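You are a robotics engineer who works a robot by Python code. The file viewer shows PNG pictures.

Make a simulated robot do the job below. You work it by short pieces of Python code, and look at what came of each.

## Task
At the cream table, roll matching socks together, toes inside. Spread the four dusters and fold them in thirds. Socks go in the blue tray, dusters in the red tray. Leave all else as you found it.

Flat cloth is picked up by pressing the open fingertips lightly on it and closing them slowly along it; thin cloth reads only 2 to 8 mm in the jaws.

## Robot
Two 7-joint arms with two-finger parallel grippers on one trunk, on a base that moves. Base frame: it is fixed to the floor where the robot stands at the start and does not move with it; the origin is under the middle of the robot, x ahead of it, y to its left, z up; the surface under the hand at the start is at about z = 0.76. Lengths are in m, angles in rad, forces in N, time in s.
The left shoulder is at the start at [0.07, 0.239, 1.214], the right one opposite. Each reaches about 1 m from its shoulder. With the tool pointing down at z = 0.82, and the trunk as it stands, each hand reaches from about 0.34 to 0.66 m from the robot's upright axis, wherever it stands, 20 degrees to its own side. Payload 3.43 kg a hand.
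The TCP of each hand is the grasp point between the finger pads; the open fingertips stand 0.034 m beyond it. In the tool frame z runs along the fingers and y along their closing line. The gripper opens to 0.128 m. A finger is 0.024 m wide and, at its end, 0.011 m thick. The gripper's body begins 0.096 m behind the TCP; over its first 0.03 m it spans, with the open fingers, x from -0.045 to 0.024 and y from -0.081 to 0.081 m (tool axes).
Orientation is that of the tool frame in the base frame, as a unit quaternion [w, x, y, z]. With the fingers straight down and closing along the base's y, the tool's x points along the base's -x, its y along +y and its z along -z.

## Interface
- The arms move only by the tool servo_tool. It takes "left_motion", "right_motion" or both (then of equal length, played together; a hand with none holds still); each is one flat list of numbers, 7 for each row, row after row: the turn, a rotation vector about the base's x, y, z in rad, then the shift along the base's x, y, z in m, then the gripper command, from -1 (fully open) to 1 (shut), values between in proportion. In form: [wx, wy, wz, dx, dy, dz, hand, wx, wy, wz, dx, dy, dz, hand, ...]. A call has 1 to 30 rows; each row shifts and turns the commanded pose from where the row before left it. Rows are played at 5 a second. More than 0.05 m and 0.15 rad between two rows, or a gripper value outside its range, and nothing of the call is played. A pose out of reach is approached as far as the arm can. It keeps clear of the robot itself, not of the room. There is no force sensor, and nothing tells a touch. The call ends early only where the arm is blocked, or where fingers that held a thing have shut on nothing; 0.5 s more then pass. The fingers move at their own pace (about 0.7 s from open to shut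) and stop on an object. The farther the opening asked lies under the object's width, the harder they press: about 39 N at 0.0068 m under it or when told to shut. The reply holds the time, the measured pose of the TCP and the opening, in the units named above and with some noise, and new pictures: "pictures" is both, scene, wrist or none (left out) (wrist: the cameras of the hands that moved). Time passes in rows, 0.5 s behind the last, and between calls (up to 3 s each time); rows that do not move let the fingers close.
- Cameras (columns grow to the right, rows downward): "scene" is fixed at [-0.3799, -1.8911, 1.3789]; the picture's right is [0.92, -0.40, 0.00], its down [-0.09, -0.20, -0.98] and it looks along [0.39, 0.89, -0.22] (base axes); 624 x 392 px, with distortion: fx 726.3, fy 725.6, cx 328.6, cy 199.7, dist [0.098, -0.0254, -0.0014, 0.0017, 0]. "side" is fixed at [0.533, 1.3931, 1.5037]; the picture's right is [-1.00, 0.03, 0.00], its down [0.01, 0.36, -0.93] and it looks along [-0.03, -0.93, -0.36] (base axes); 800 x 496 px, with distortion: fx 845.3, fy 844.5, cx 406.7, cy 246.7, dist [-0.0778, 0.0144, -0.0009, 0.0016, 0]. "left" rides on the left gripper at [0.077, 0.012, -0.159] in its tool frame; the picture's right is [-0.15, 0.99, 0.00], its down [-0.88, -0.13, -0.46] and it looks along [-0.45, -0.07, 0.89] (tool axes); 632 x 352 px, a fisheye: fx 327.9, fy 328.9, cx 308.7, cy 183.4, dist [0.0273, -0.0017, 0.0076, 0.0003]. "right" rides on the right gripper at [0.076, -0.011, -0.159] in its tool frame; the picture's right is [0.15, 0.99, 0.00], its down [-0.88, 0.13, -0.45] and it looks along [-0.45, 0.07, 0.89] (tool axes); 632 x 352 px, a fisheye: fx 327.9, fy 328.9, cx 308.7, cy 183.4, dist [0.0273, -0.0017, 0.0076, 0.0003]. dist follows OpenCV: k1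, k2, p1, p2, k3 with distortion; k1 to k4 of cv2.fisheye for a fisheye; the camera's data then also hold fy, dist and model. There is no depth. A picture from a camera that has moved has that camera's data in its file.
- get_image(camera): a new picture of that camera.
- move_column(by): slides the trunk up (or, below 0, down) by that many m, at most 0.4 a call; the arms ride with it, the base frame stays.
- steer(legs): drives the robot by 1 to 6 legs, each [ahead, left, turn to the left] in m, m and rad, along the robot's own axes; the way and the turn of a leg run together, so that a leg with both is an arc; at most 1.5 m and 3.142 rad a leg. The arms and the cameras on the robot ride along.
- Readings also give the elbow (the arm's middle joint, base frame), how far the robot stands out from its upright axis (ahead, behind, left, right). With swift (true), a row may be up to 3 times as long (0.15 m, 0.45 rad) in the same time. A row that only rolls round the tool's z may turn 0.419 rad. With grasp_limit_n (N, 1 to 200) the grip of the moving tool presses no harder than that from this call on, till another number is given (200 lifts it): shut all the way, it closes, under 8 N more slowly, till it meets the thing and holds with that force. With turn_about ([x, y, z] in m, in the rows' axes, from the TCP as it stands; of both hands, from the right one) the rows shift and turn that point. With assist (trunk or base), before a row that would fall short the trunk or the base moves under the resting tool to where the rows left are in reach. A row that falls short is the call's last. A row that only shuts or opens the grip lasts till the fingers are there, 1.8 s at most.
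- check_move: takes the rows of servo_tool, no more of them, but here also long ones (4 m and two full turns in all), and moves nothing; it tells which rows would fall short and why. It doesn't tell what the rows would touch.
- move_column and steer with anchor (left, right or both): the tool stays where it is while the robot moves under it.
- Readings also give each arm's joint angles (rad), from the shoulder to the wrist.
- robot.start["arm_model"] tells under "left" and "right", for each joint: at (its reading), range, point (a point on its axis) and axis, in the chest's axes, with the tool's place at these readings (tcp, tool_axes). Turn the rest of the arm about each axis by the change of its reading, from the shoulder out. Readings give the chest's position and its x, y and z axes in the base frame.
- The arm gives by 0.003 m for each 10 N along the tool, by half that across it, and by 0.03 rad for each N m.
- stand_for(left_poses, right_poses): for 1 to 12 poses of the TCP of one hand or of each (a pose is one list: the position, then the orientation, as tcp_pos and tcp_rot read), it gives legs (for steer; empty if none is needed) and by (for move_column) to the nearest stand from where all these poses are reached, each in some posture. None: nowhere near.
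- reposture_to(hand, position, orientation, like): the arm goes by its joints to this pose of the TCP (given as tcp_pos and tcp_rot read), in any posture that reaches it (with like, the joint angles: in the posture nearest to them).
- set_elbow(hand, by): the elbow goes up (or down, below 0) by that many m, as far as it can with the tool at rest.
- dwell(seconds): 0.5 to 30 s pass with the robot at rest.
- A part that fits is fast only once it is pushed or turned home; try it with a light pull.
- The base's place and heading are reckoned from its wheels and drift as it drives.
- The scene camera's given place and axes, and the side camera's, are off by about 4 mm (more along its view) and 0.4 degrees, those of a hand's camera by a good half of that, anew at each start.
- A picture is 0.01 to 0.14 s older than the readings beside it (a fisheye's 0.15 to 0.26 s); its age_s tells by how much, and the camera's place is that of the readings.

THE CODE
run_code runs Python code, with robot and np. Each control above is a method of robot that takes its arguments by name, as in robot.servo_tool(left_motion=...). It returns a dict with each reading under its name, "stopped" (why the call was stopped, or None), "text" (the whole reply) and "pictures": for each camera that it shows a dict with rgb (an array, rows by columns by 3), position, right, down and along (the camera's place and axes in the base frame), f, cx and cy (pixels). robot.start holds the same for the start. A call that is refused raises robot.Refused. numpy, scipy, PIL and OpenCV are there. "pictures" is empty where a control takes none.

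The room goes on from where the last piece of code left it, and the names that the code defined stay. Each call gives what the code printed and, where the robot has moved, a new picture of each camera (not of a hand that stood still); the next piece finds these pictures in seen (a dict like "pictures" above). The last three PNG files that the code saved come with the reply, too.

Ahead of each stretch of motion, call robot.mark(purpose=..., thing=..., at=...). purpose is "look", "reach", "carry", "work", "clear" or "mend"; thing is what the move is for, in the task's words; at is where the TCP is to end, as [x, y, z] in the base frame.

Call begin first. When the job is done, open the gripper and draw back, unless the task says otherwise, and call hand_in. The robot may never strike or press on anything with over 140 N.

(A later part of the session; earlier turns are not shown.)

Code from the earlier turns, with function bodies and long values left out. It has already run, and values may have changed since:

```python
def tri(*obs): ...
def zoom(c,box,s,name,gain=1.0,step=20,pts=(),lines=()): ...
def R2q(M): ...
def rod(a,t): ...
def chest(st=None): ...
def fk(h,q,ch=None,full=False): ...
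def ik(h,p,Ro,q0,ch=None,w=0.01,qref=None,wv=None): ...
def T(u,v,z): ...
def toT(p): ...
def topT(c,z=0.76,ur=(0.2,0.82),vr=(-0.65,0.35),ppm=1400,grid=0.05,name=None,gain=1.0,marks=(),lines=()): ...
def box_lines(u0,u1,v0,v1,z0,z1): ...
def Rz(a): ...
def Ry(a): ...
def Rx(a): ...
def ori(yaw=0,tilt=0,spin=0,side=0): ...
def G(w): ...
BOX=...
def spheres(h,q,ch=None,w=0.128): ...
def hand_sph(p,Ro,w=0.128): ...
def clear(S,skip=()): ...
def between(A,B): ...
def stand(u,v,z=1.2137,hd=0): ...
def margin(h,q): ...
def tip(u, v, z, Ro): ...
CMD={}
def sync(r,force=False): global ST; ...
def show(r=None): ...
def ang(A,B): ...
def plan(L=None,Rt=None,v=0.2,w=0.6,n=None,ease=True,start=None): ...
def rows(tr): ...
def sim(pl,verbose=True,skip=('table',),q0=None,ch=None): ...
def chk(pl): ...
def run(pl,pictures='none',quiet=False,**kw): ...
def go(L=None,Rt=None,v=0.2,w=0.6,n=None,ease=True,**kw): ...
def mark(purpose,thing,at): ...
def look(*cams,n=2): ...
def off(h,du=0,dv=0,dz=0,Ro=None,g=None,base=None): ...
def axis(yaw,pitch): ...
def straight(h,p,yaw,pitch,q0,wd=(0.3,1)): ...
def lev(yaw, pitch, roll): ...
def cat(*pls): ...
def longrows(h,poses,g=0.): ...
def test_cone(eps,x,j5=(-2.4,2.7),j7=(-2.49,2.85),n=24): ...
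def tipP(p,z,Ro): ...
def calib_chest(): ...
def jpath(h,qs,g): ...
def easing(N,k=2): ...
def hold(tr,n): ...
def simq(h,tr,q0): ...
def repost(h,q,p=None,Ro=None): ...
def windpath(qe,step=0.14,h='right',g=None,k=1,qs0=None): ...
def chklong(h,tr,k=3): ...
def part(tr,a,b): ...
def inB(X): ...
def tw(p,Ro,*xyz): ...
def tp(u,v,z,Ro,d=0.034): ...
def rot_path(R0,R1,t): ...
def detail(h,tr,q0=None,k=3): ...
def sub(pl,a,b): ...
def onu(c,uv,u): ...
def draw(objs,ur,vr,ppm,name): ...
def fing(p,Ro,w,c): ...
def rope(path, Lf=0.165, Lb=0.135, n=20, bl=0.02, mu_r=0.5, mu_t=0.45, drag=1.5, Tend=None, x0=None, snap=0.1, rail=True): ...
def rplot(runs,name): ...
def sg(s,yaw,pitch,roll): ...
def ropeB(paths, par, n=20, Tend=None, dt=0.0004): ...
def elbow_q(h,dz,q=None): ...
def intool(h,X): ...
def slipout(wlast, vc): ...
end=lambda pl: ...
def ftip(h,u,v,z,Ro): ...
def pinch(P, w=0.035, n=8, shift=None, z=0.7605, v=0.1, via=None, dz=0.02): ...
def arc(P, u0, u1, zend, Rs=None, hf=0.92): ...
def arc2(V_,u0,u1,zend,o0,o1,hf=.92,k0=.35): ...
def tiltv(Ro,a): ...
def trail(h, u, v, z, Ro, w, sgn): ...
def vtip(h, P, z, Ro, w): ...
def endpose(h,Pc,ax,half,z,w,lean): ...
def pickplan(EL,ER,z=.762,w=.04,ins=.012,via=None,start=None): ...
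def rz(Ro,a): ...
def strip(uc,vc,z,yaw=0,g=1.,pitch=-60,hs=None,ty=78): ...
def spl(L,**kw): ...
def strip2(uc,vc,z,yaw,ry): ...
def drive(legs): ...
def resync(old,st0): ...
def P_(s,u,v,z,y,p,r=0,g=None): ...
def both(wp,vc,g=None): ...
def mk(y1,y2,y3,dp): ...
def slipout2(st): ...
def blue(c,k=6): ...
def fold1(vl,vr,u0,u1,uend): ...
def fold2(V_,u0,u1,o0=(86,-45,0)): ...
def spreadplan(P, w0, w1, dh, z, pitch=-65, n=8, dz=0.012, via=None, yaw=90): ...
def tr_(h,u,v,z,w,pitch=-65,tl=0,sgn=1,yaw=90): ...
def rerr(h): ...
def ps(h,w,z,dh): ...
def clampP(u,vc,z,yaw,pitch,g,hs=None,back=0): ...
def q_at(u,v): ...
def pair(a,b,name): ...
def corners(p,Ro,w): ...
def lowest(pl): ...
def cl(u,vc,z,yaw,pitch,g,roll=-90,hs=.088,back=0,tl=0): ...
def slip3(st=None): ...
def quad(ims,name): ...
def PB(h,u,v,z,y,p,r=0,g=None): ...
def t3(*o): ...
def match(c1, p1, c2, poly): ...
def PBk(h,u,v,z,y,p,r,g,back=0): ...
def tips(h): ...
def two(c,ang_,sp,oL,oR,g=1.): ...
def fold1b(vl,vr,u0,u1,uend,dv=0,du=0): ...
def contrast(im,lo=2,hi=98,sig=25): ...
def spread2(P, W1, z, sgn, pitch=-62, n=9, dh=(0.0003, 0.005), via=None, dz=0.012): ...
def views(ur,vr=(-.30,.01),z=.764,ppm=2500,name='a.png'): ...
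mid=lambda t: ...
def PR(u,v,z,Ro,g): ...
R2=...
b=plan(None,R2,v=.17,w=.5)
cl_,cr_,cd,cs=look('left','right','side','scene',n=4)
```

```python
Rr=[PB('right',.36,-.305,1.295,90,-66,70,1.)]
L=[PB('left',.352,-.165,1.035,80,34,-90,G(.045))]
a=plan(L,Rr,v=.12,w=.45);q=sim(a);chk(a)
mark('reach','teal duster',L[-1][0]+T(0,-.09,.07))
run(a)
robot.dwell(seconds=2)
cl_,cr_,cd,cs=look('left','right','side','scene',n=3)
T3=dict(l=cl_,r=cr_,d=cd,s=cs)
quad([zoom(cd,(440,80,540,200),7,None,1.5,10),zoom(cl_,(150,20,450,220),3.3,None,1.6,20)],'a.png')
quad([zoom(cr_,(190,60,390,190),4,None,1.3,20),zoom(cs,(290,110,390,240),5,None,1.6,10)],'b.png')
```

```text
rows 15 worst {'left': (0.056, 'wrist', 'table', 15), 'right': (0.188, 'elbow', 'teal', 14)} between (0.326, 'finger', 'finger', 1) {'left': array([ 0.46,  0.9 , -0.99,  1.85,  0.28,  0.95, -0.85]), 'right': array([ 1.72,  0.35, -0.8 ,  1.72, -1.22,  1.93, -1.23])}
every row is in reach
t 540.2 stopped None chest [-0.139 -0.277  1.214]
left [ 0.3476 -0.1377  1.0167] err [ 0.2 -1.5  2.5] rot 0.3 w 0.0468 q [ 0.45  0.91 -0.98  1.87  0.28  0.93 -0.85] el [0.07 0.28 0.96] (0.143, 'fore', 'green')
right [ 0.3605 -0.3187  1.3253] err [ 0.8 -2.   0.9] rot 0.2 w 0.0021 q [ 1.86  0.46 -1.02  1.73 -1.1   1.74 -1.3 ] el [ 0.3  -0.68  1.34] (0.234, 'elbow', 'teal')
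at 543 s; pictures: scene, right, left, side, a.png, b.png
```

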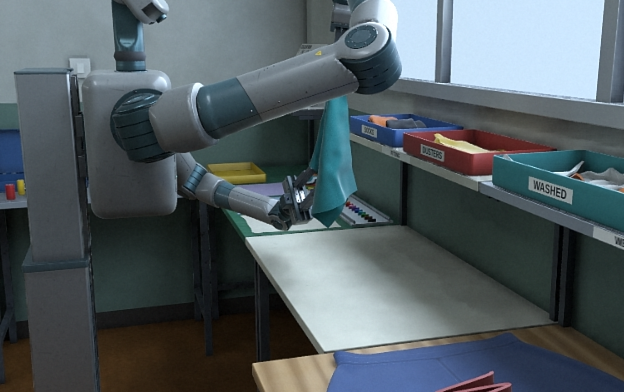

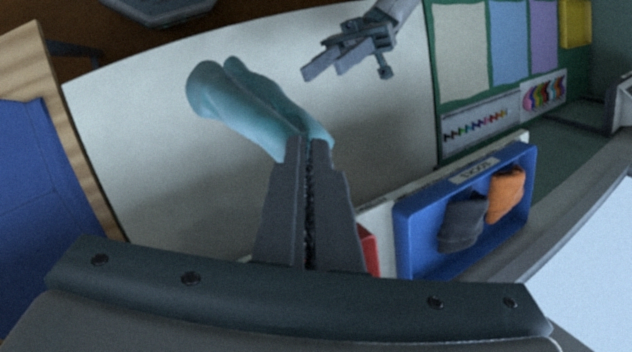

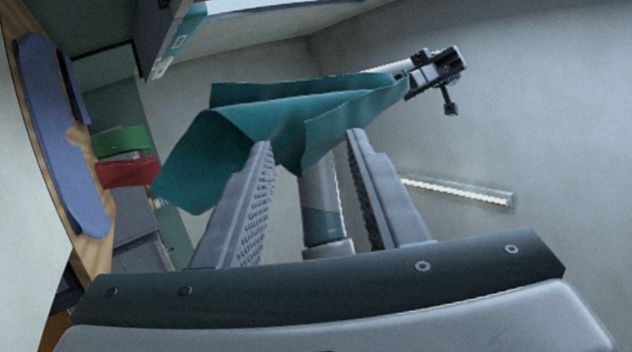

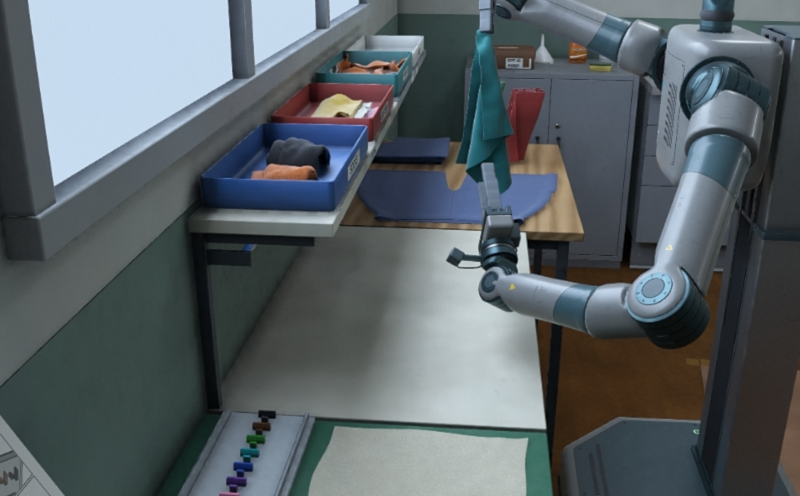

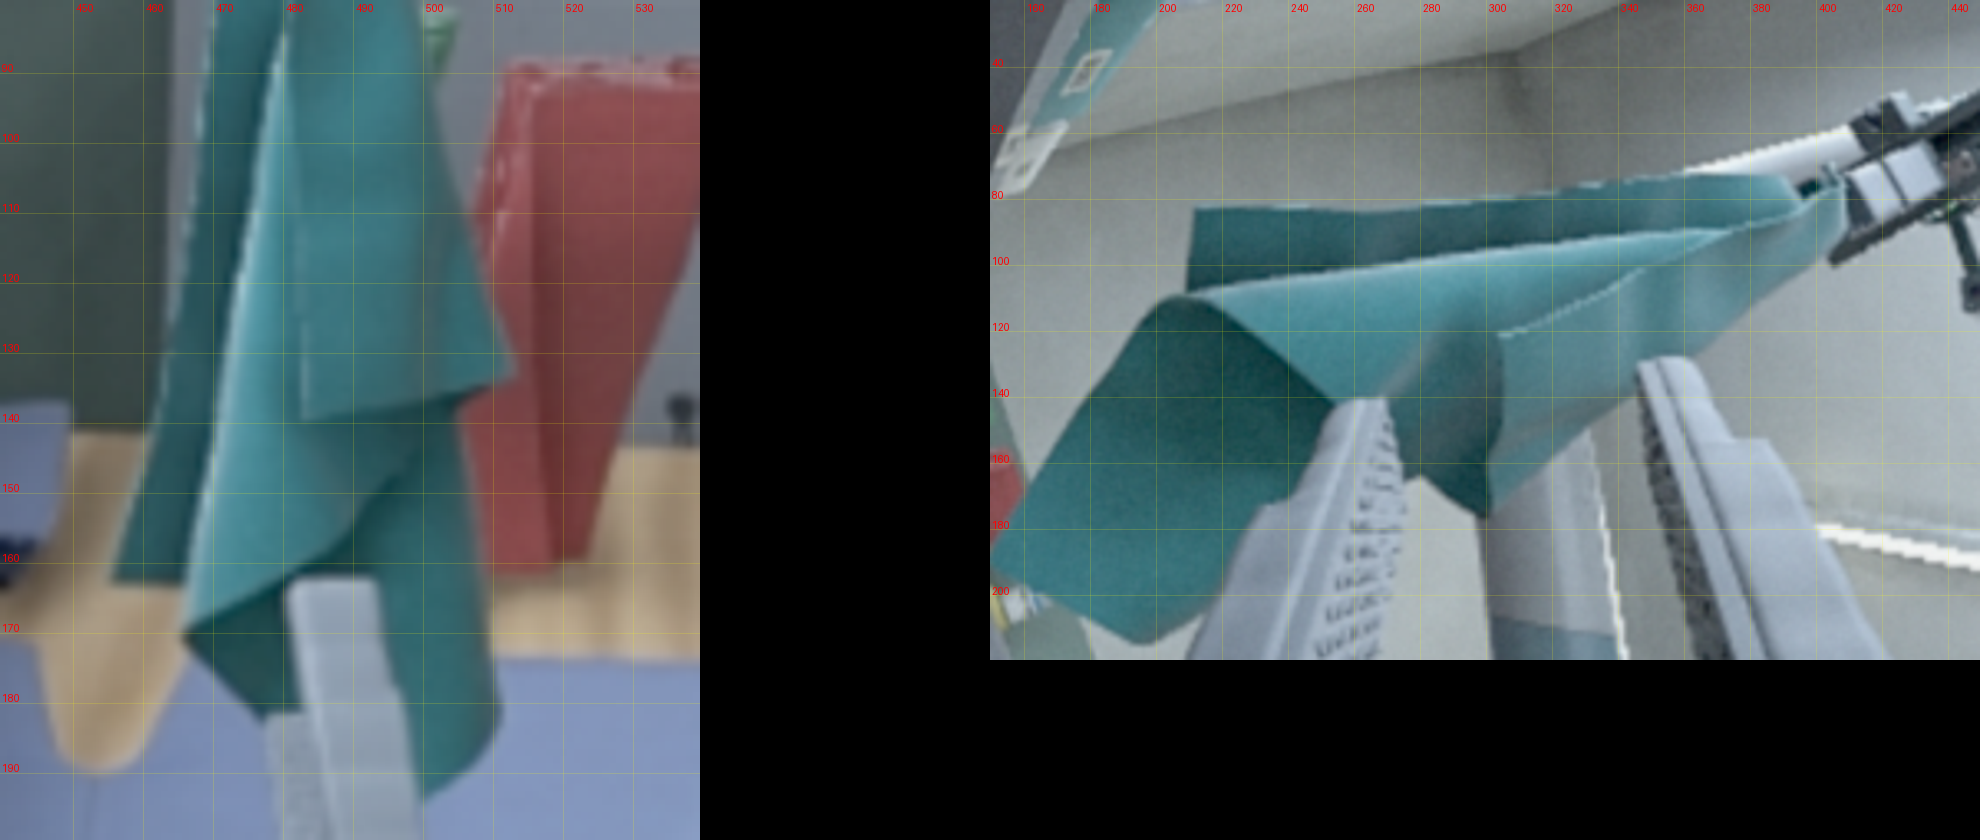

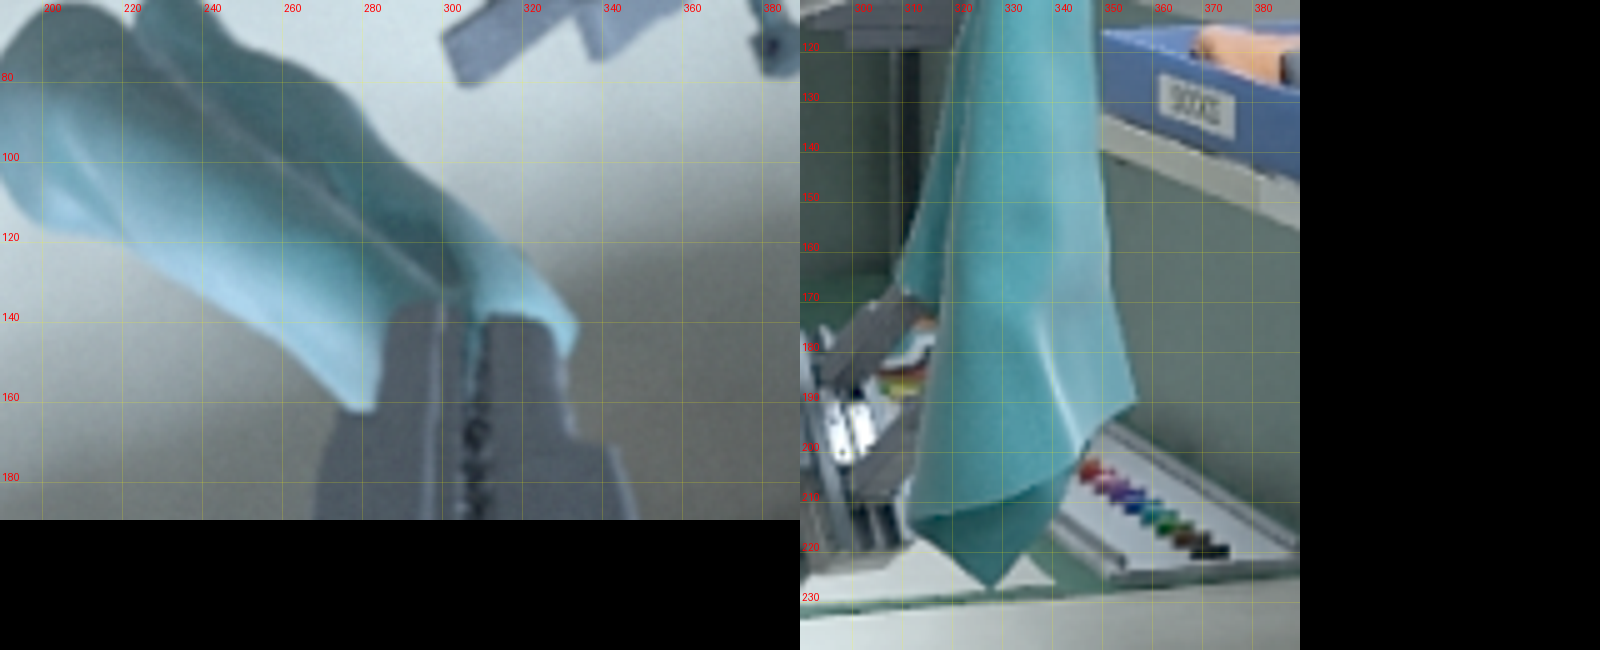

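```python
print('Q',t3((cl_,(304,121)),(cd,(483,139.7))),'lobe',t3((cl_,(300,177)),(cd,(513,133.5))),'back',t3((cl_,(207,109)),(cd,(465.7,170))),'edge',t3((cl_,(347,101)),(cd,(480.7,100))))
cl_,cr_,cd,cs=look('left','right','side','scene',n=3)
quad([zoom(cd,(440,80,540,200),7,None,1.5,10),zoom(cl_,(150,20,450,220),3.3,None,1.6,20)],'a.png')
```

```text
Q (array([ 0.3589, -0.2499,  1.0849]), [0.0011, 0.0011]) lobe (array([ 0.2962, -0.295 ,  1.0886]), [0.0004, 0.0004]) back (array([ 0.3935, -0.2838,  1.0097]), [0.0011, 0.0011]) edge (array([ 0.3639, -0.2786,  1.1607]), [0.0013, 0.0013])
at 543 s; pictures: a.png
```

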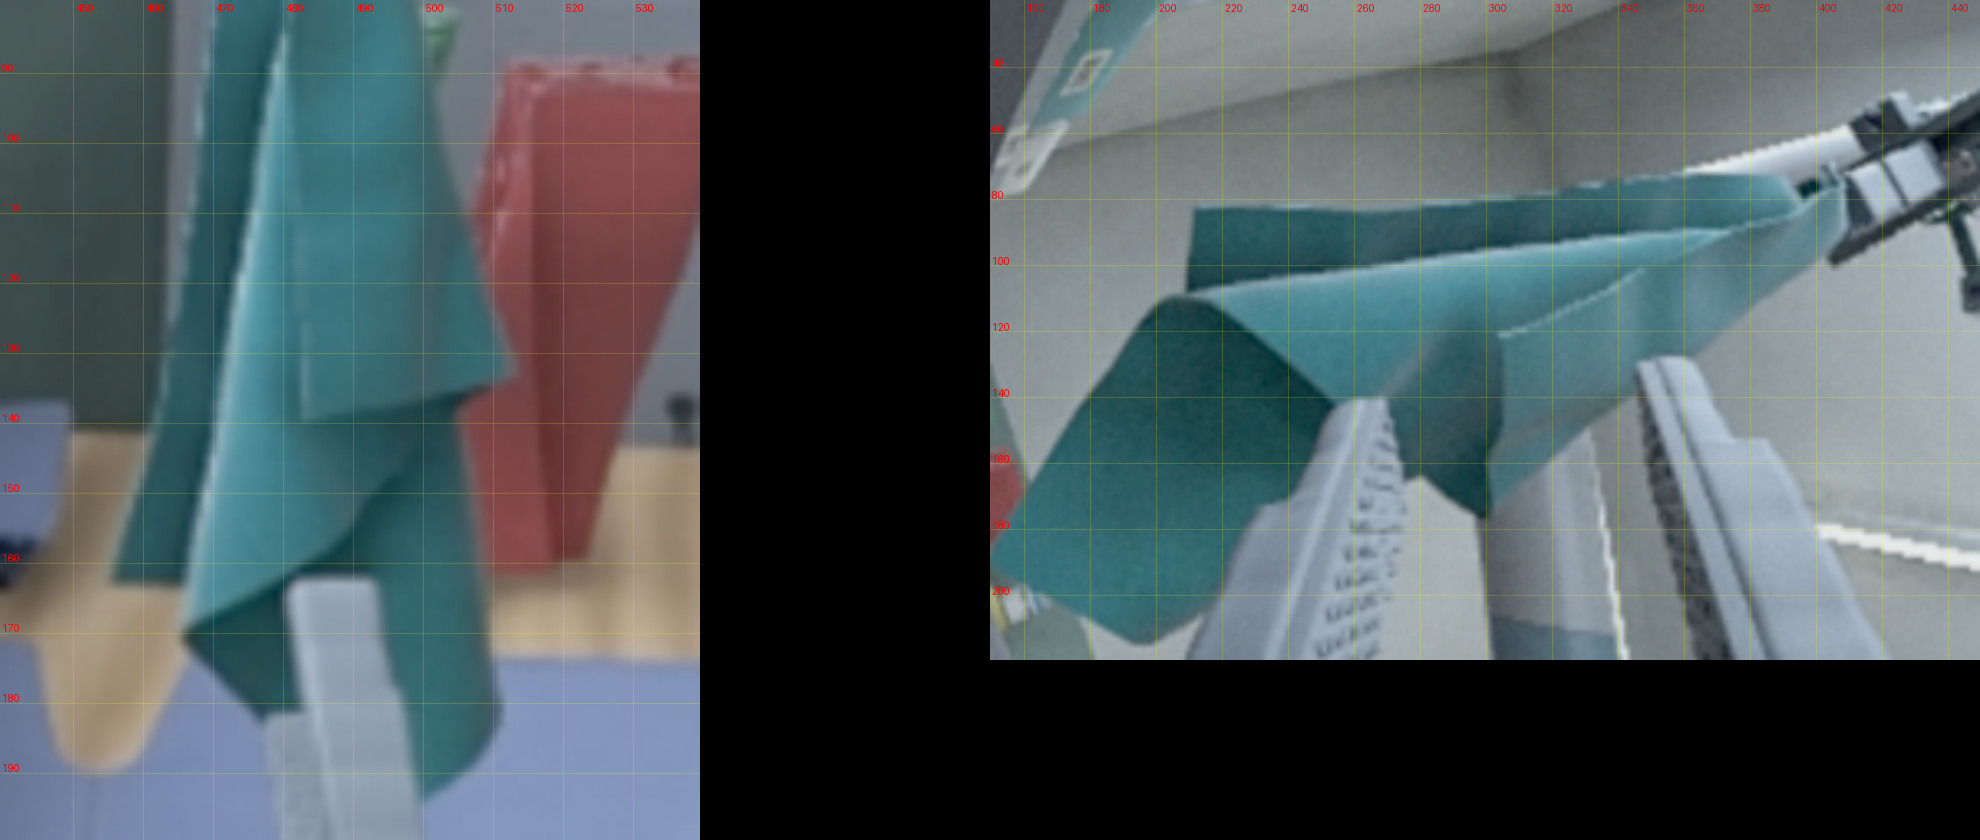

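```python
C=(.349,-.264,1.1055);yw=72
a=plan([PBk('left',*C,yw,42,-90,G(.04),.045)],None,v=.1);sim(a);run(a)
cl_,cr_,cd,cs=look('left','right','side','scene',n=2)
quad([zoom(cd,(440,80,540,200),7,None,1.5,10),zoom(cl_,(150,20,450,220),3.3,None,1.6,20)],'a.png')
```

```text
rows 6 worst {'left': (0.057, 'wrist', 'table', 1)} between (0.27, 'finger', 'finger', 6) {'left': array([ 0.34,  0.71, -0.88,  2.  ,  0.35,  0.73, -1.09])}
t 544.3 stopped None chest [-0.139 -0.278  1.214]
left [ 0.3316 -0.2088  1.0532] err [ 0.5 -1.6  2.4] rot 0.3 w 0.0408 q [ 0.34  0.72 -0.89  2.02  0.36  0.72 -1.1 ] el [0.06 0.22 0.9 ] (0.161, 'elbow', 'green')
right [ 0.3603 -0.3194  1.3254] err [ 0.6 -2.8  1. ] rot 0.3 w 0.0021 q [ 1.86  0.46 -1.02  1.73 -1.1   1.74 -1.3 ] el [ 0.3  -0.68  1.34] (0.234, 'elbow', 'teal')
at 545 s; pictures: scene, left, side, a.png
```

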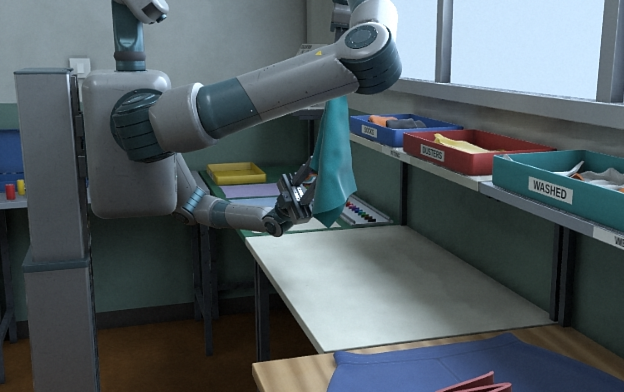

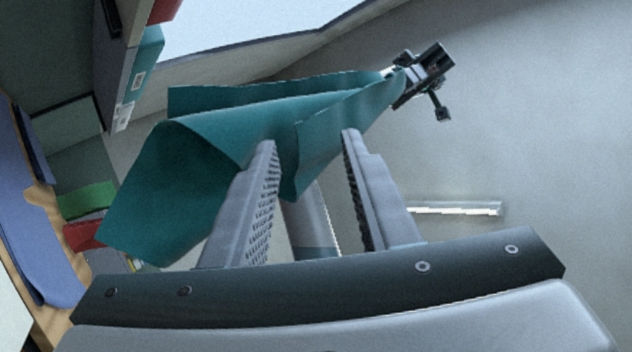

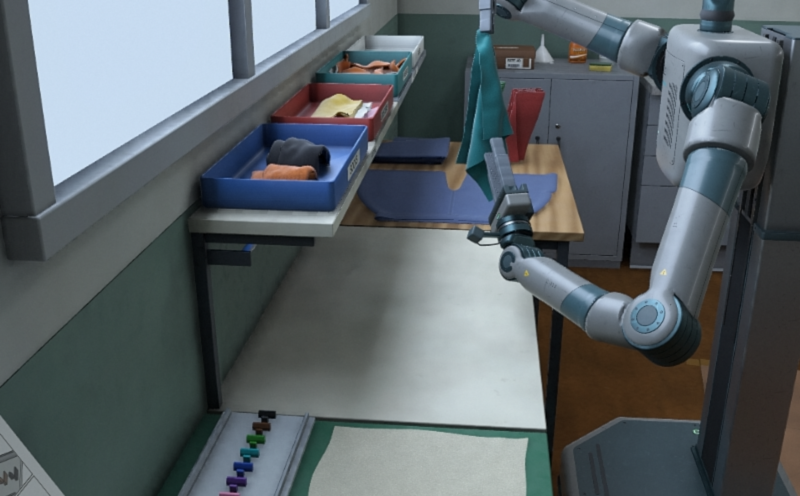

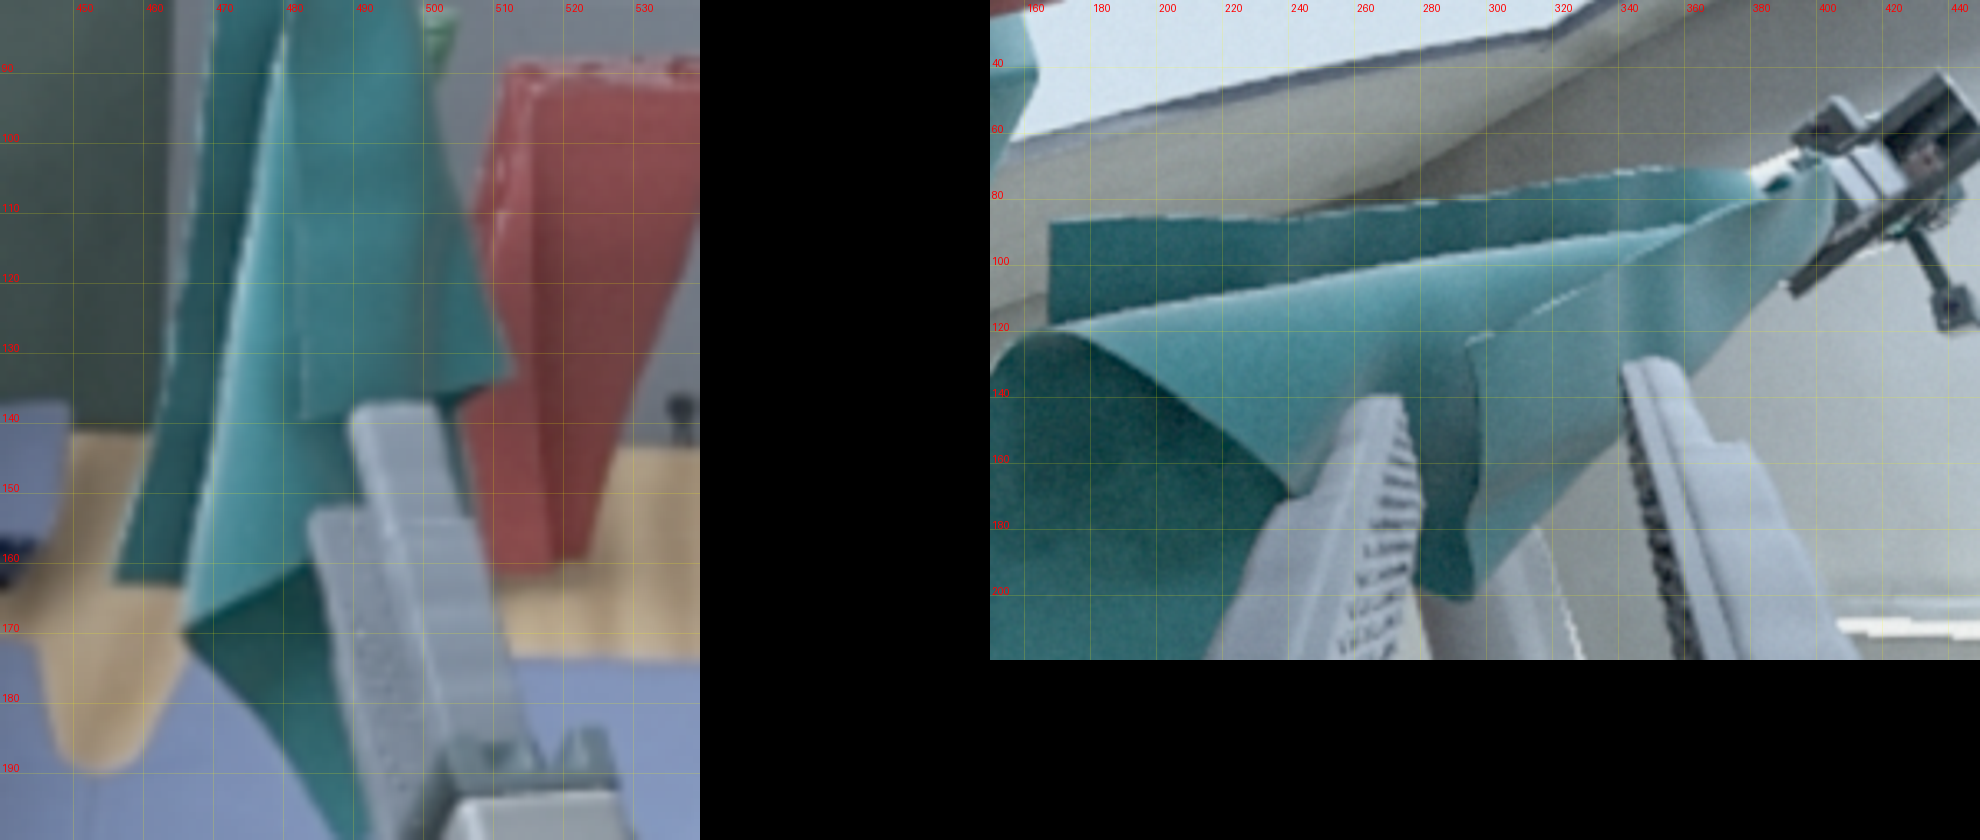

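```python
X,e=tri((cl_,(293.5,124)),(cd,(483,139.7)));t_=intool('left',X);print(toT(X),e,t_)
p,Ro,_=CMD['left']
dx=float(np.clip(t_[0]-.012,-.006,.006));dz=float(np.clip(t_[2]-.011,.038,.055))
b=plan([(p+Ro@[dx,-.002,dz],Ro,G(.04))],None,v=.06)
c=plan([(p+Ro@[dx,.001,dz+.001],Ro,1.)],None,n=3,ease=False,start=end(b));c={h:hold(t,6) for h,t in c.items()}
run(cat(b,c))
cl_,cr_,cd,cs=look('left','right','side','scene',n=3)
quad([zoom(cd,(440,80,540,200),7,None,1.5,10),zoom(cl_,(200,60,420,220),4.5,None,1.6,20)],'a.png')
print(tips('left'),tips('right'),np.linalg.norm(tips('left')-tips('right')))
```

```text
[ 0.35832133 -0.25039967  1.0845    ] [0.0006, 0.0006] [ 0.0126 -0.0085  0.0565]
t 546.7 stopped None chest [-0.139 -0.278  1.214]
left [ 0.3425 -0.2412  1.085 ] err [ 0.3 -2.   2.3] rot 0.3 w 0.0018 q [ 0.39  0.64 -0.88  2.06  0.37  0.59 -1.1 ] el [0.09 0.2  0.89] (0.15, 'elbow', 'green')
right [ 0.3604 -0.3194  1.3254] err [ 0.7 -2.8  1. ] rot 0.3 w 0.0021 q [ 1.86  0.46 -1.02  1.73 -1.1   1.74 -1.3 ] el [ 0.3  -0.68  1.34] (0.234, 'elbow', 'teal')
[ 0.34970833 -0.26423837  1.10724684] [ 0.36  -0.305  1.295] 0.19240238560188347
at 548 s; pictures: scene, left, side, a.png
```

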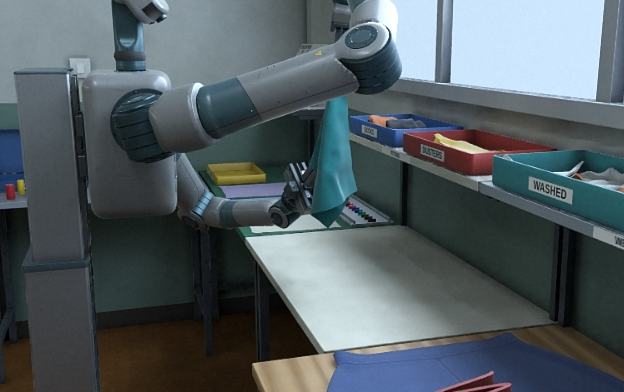

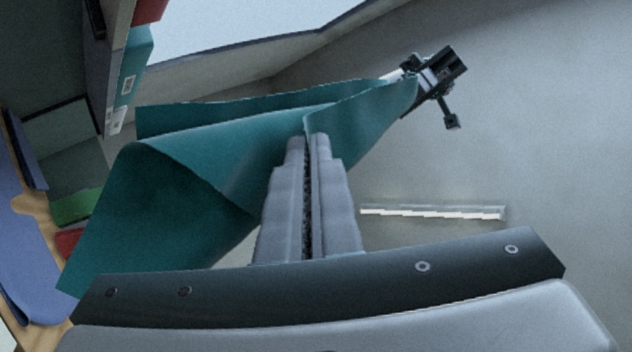

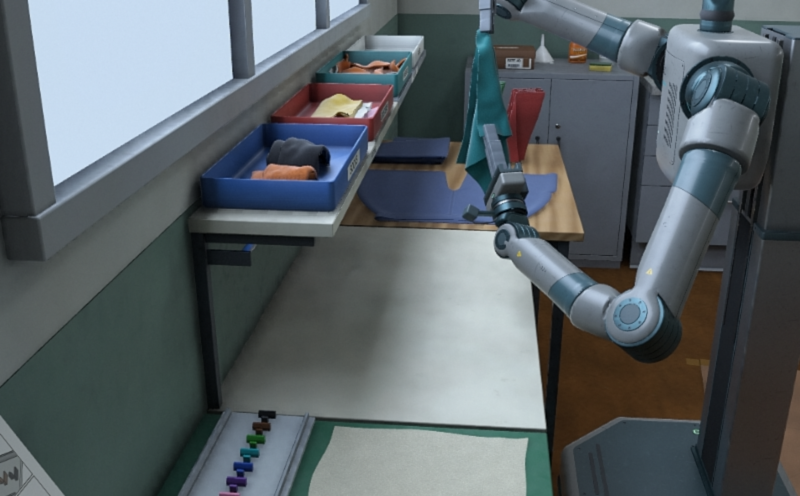

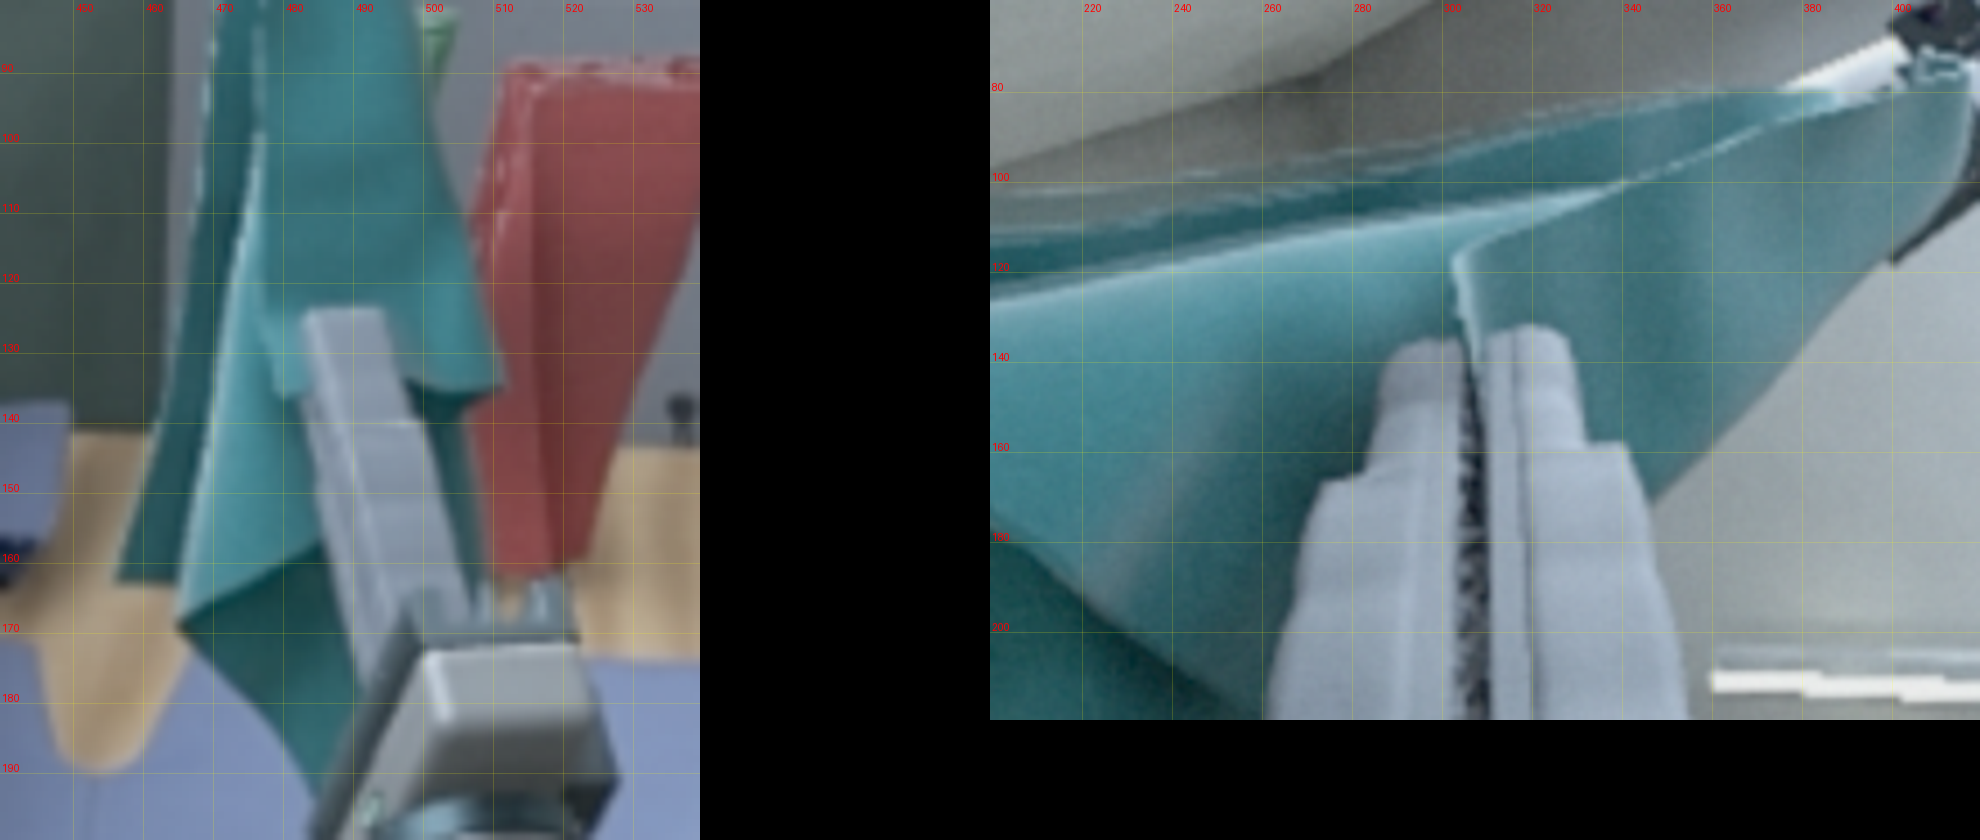

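```python
VC=-.14;SP=.195
W=[two((.35,-.25,1.185),55,.188,(77,21,-90),(90,-62,52)),two((.33,-.19,1.155),26,.19,(82,-4,-90),(90,-55,26)),two((.30,VC,1.125),0,SP,(87,-26,-90),(92,-48,0))]
W[-1][1]=off('right',du=-.008,base=W[-1][1])
a=spl(W,v=.13,w=.5);sim(a);chk(a)
mark('work','teal duster',W[-1][0][0])
run(a)
```

```text
rows 14 worst {'left': (0.097, 'fore', 'table', 1), 'right': (0.193, 'elbow', 'teal', 14)} between (0.223, 'finger', 'finger', 9) {'left': array([ 1.34,  1.47, -1.24,  2.14, -0.6 ,  0.99,  0.47]), 'right': array([ 1.57,  0.61, -1.22,  2.24, -1.38,  1.11,  0.05])}
every row is in reach
t 552.2 stopped None chest [-0.139 -0.277  1.214]
left [ 0.2974 -0.0133  1.1406] err [-1.3 -2.3  2.5] rot 0.2 w 0.0018 q [ 1.39  1.48 -1.28  2.15 -0.6   0.98  0.48] el [0.   0.38 1.21] (0.195, 'cam', 'bF')
right [ 0.2924 -0.2601  1.1502] err [-0.1 -2.   1.6] rot 0.4 w 0.0021 q [ 1.59  0.62 -1.22  2.25 -1.38  1.11  0.07] el [ 0.29 -0.74  1.23] (0.197, 'elbow', 'teal')
at 553 s; pictures: scene, right, left, side
```

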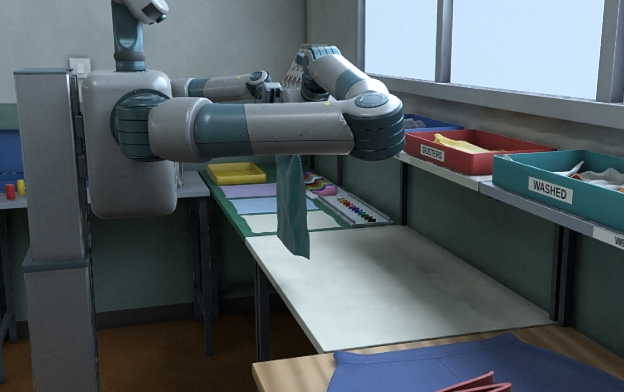

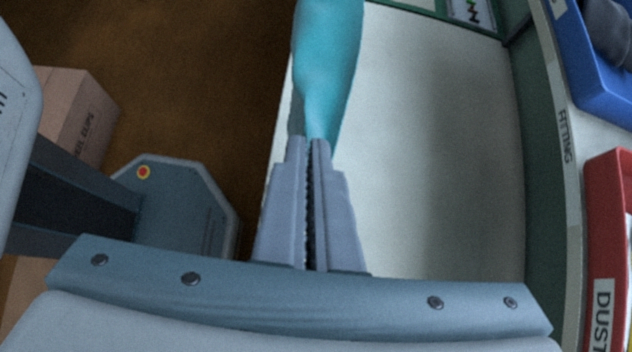

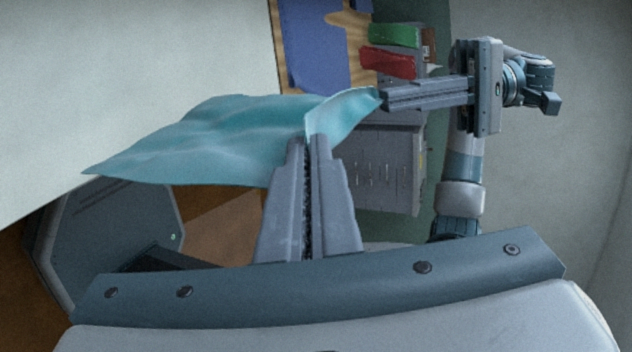

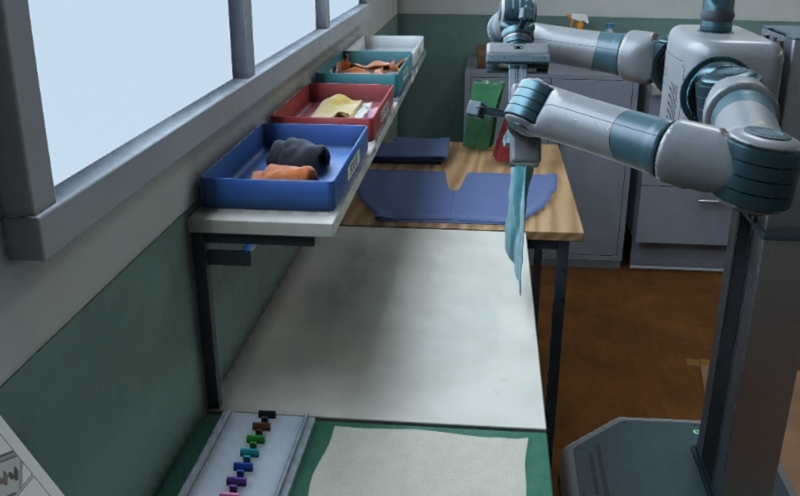

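```python
cl_,cr_,cd,cs=look('left','right','side','scene',n=3)
quad([zoom(cd,(440,90,600,310),4.5,None,1.4,20),zoom(cs,(220,90,380,310),4.5,None,1.4,20)],'a.png')
quad([zoom(cl_,(70,0,502,280),1.9,None,1.4,20),zoom(cr_,(100,0,532,280),1.9,None,1.4,20)],'b.png')
```

```text
at 553 s; pictures: a.png, b.png
```

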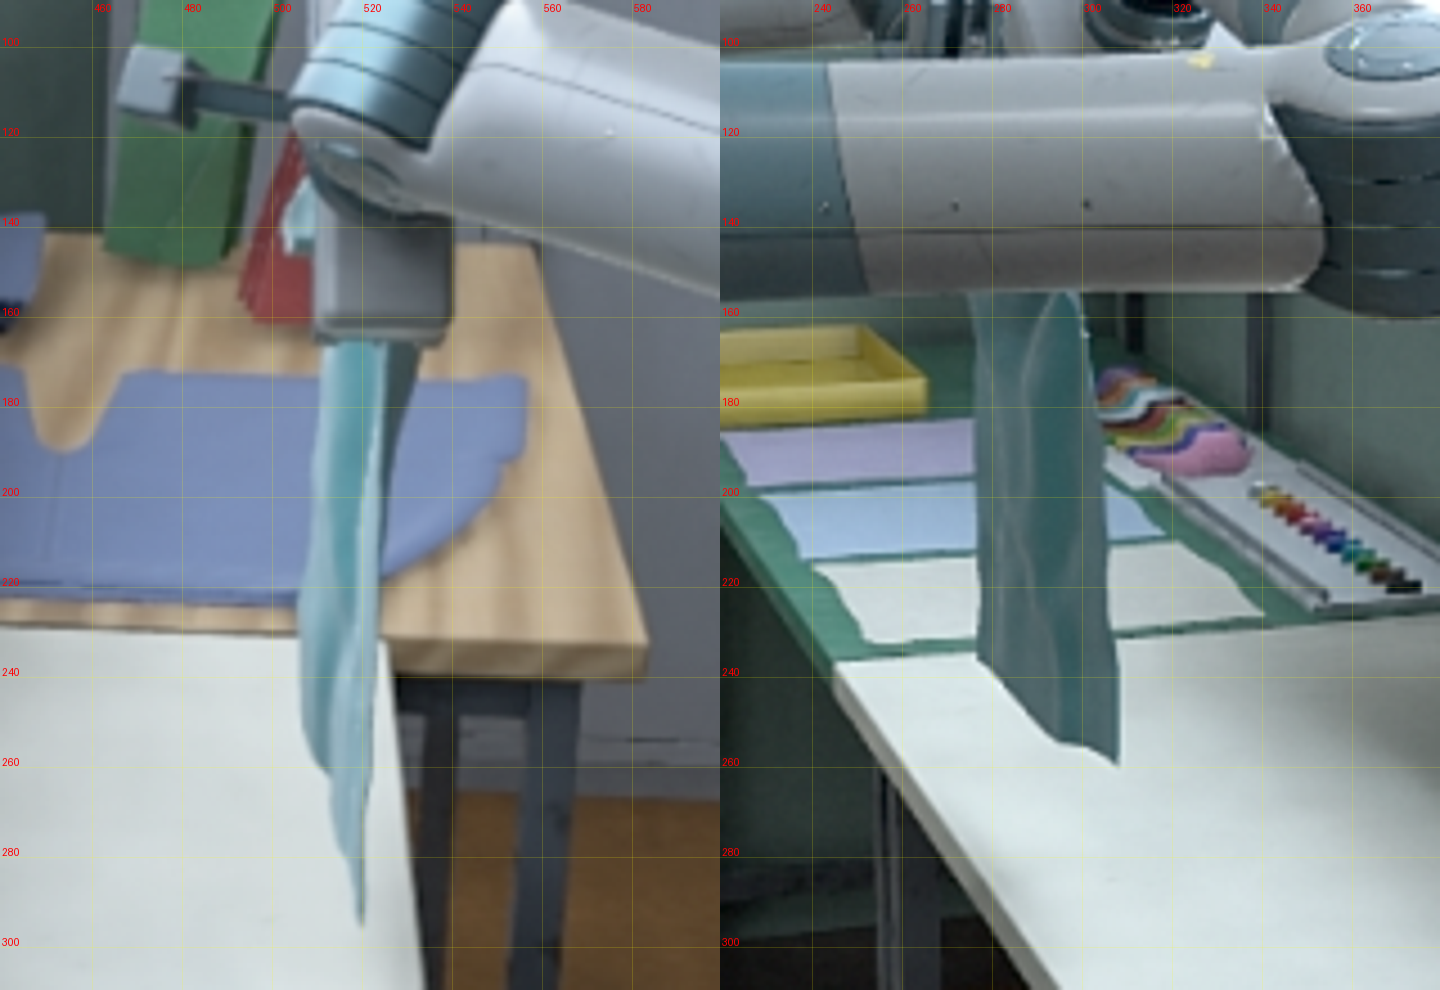

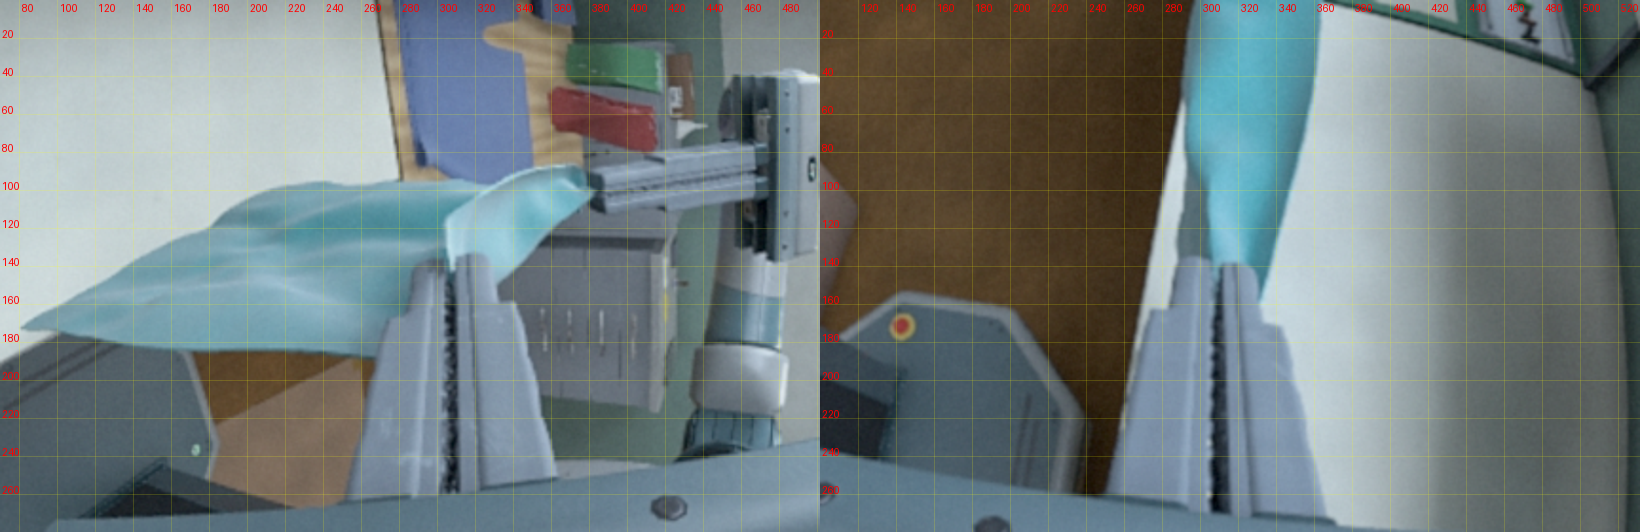

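```python
print('BL',t3((cl_,(81,173)),(cd,(520,295.5)),(cs,(276.7,236))))
print('BR',t3((cl_,(207,101)),(cs,(308,259.5))))
VL_=VC+.0985;VR_=VC-.0985
L=[PB('left',.287,VL_,1.085,88,-29,-90,1.),PB('left',.29,VL_,1.045,88,-30,-90,1.),PB('left',.36,VL_,.975,85,-33,-90,1.),PB('left',.45,VL_,.885,83,-34,-90,1.),PB('left',.525,VL_,.812,82,-35,-90,1.),PB('left',.581,VL_,.775,85,-38,-90,1.)]
Rr=[PB('right',.275,VR_,1.085,97,-45,0,1.),PB('right',.278,VR_,1.045,97,-43,0,1.),PB('right',.348,VR_,.975,90,-40,0,1.),PB('right',.438,VR_,.885,86,-38,0,1.),PB('right',.513,VR_,.812,85,-39,0,1.),PB('right',.566,VR_,.776,86,-43,0,1.)]
b=plan(L,Rr,v=.11);sim(b);chk(b);print(lowest(b)['left'][-2:],lowest(b)['right'][-2:]);detail('right',b['right'],k=4);detail('left',b['left'],k=4);
```

```text
BL (array([ 0.2765, -0.0136,  0.843 ]), [0.0025, 0.002, 0.0039])
BR (array([ 0.3012, -0.2474,  0.8413]), [0.0002, 0.0002])
rows 23 worst {'left': (0.035, 'body', 'table', 23), 'right': (0.044, 'wrist', 'shelf', 21)} between (0.223, 'finger', 'finger', 22) {'left': array([ 1.11,  0.67, -1.44,  0.86, -0.76,  1.14, -0.12]), 'right': array([ 1.05,  0.35, -1.3 ,  1.13, -1.35,  0.91, -1.05])}
every row is in reach
[0.769, 0.765] [0.77, 0.766]
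0 [ 1.59  0.62 -1.22  2.25 -1.38  1.11  0.07] el [ 0.29 -0.74  1.23] (0.197, 'elbow', 'teal') (0.215, 'body', 'rF')
4 [ 1.39  0.67 -1.27  2.29 -1.47  0.99 -0.12] el [ 0.27 -0.76  1.16] (0.199, 'fore', 'teal') (0.197, 'body', 'rF')
8 [ 1.25  0.69 -1.32  2.17 -1.59  0.89 -0.21] el [ 0.26 -0.77  1.11] (0.179, 'fore', 'rF') (0.148, 'body', 'shelf')
12 [ 1.15  0.66 -1.35  1.97 -1.59  0.81 -0.39] el [ 0.25 -0.76  1.07] (0.121, 'fore', 'shelf') (0.098, 'body', 'shelf')
16 [ 1.07  0.59 -1.34  1.71 -1.5   0.77 -0.63] el [ 0.26 -0.73  1.04] (0.073, 'fore', 'shelf') (0.065, 'wrist', 'shelf')
20 [ 1.03  0.46 -1.31  1.39 -1.4   0.82 -0.89] el [ 0.27 -0.68  1.02] (0.055, 'fore', 'shelf') (0.047, 'wrist', 'shelf')
23 [ 1.05  0.35 -1.3   1.13 -1.35  0.91 -1.05] el [ 0.29 -0.64  1.02] (0.054, 'fore', 'shelf') (0.046, 'wrist', 'shelf')
0 [ 1.39  1.48 -1.28  2.15 -0.6   0.98  0.48] el [0.   0.39 1.21] (0.253, 'fore', 'bF') (0.195, 'cam', 'bF')
4 [ 1.3   1.47 -1.36  2.17 -0.69  0.93  0.38] el [0.   0.39 1.2 ] (0.238, 'fore', 'bF') (0.184, 'cam', 'bF')
8 [ 1.24  1.35 -1.42  2.03 -0.79  0.87  0.35] el [0.05 0.37 1.18] (0.185, 'fore', 'shelf') (0.129, 'cam', 'shelf')
12 [ 1.18  1.2  -1.45  1.81 -0.8   0.85  0.26] el [0.1  0.35 1.15] (0.124, 'fore', 'shelf') (0.076, 'cam', 'shelf')
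16 [ 1.12  1.05 -1.45  1.55 -0.78  0.88  0.14] el [0.15 0.32 1.11] (0.078, 'fore', 'shelf') (0.07, 'wrist', 'shelf')
20 [ 1.09  0.85 -1.44  1.2  -0.76  0.98  0.  ] el [0.2  0.26 1.07] (0.067, 'fore', 'shelf') (0.057, 'body', 'table')
23 [ 1.11  0.67 -1.44  0.86 -0.76  1.14 -0.12] el [0.25 0.2  1.06] (0.066, 'fore', 'shelf') (0.035, 'body', 'table')
at 553 s; pictures: scene, side
```

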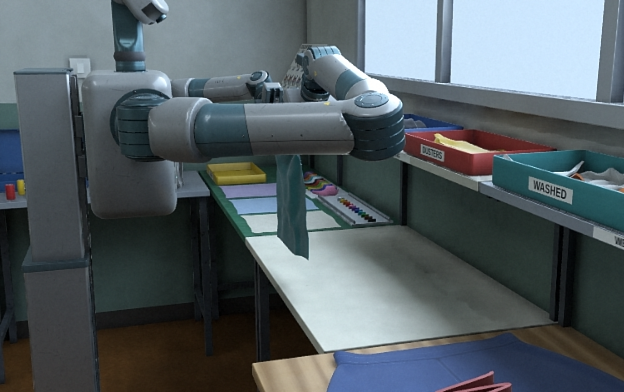

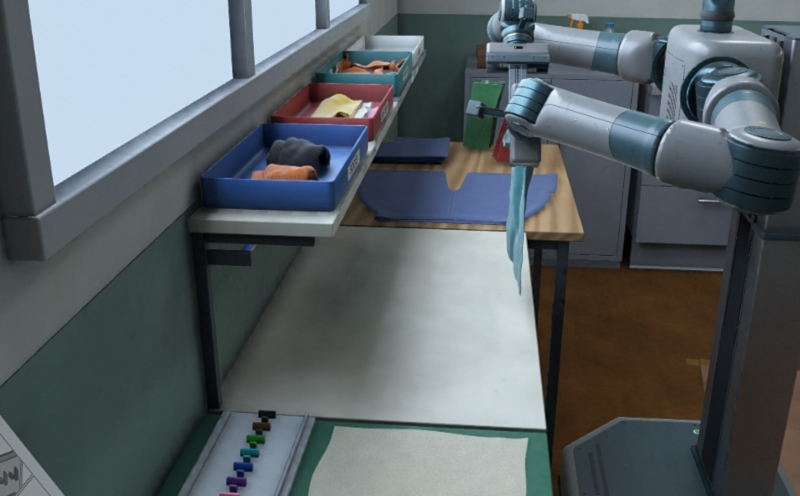

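```python
L[-1]=PB('left',.586,VL_,.775,85,-38,-90,1.)
RF=sg(-1,87,-44,0);Rr[-1]=(ftip('right',.572,VR_-.002,.765,RF),RF,1.)
b=plan(L,Rr,v=.11);sim(b)
mark('work','teal duster',L[-1][0])
run(b)
cl_,cr_,cd,cs=look('left','right','side','scene',n=3)
quad([topT(cd,.762,(.25,.68),(-.34,.04),2000,.02,gain=1.3),topT(cr_,.762,(.25,.68),(-.34,.04),2000,.02,gain=1.6)],'a.png');zoom(cr_,(170,30,450,230),4,'b.png',1.9,0);
```

```text
rows 24 worst {'left': (0.035, 'body', 'table', 24), 'right': (0.042, 'wrist', 'shelf', 22)} between (0.224, 'finger', 'finger', 1) {'left': array([ 1.12,  0.66, -1.44,  0.83, -0.76,  1.15, -0.13]), 'right': array([ 1.06,  0.33, -1.3 ,  1.08, -1.34,  0.94, -1.08])}
t 559.5 stopped None chest [-0.137 -0.277  1.214]
left [ 0.5842 -0.016   0.7967] err [ 0.2 -2.2  2.6] rot 0.4 w 0.0018 q [ 1.13  0.68 -1.46  0.89 -0.75  1.12 -0.1 ] el [0.25 0.2  1.07] (0.058, 'wrist', 'shelf')
right [ 0.5703 -0.2652  0.7969] err [-0.1 -2.5  1.3] rot 0.4 w 0.0021 q [ 1.07  0.35 -1.31  1.13 -1.35  0.92 -1.04] el [ 0.29 -0.64  1.02] (0.039, 'wrist', 'shelf')
at 560 s; pictures: scene, right, left, side, a.png, b.png
```

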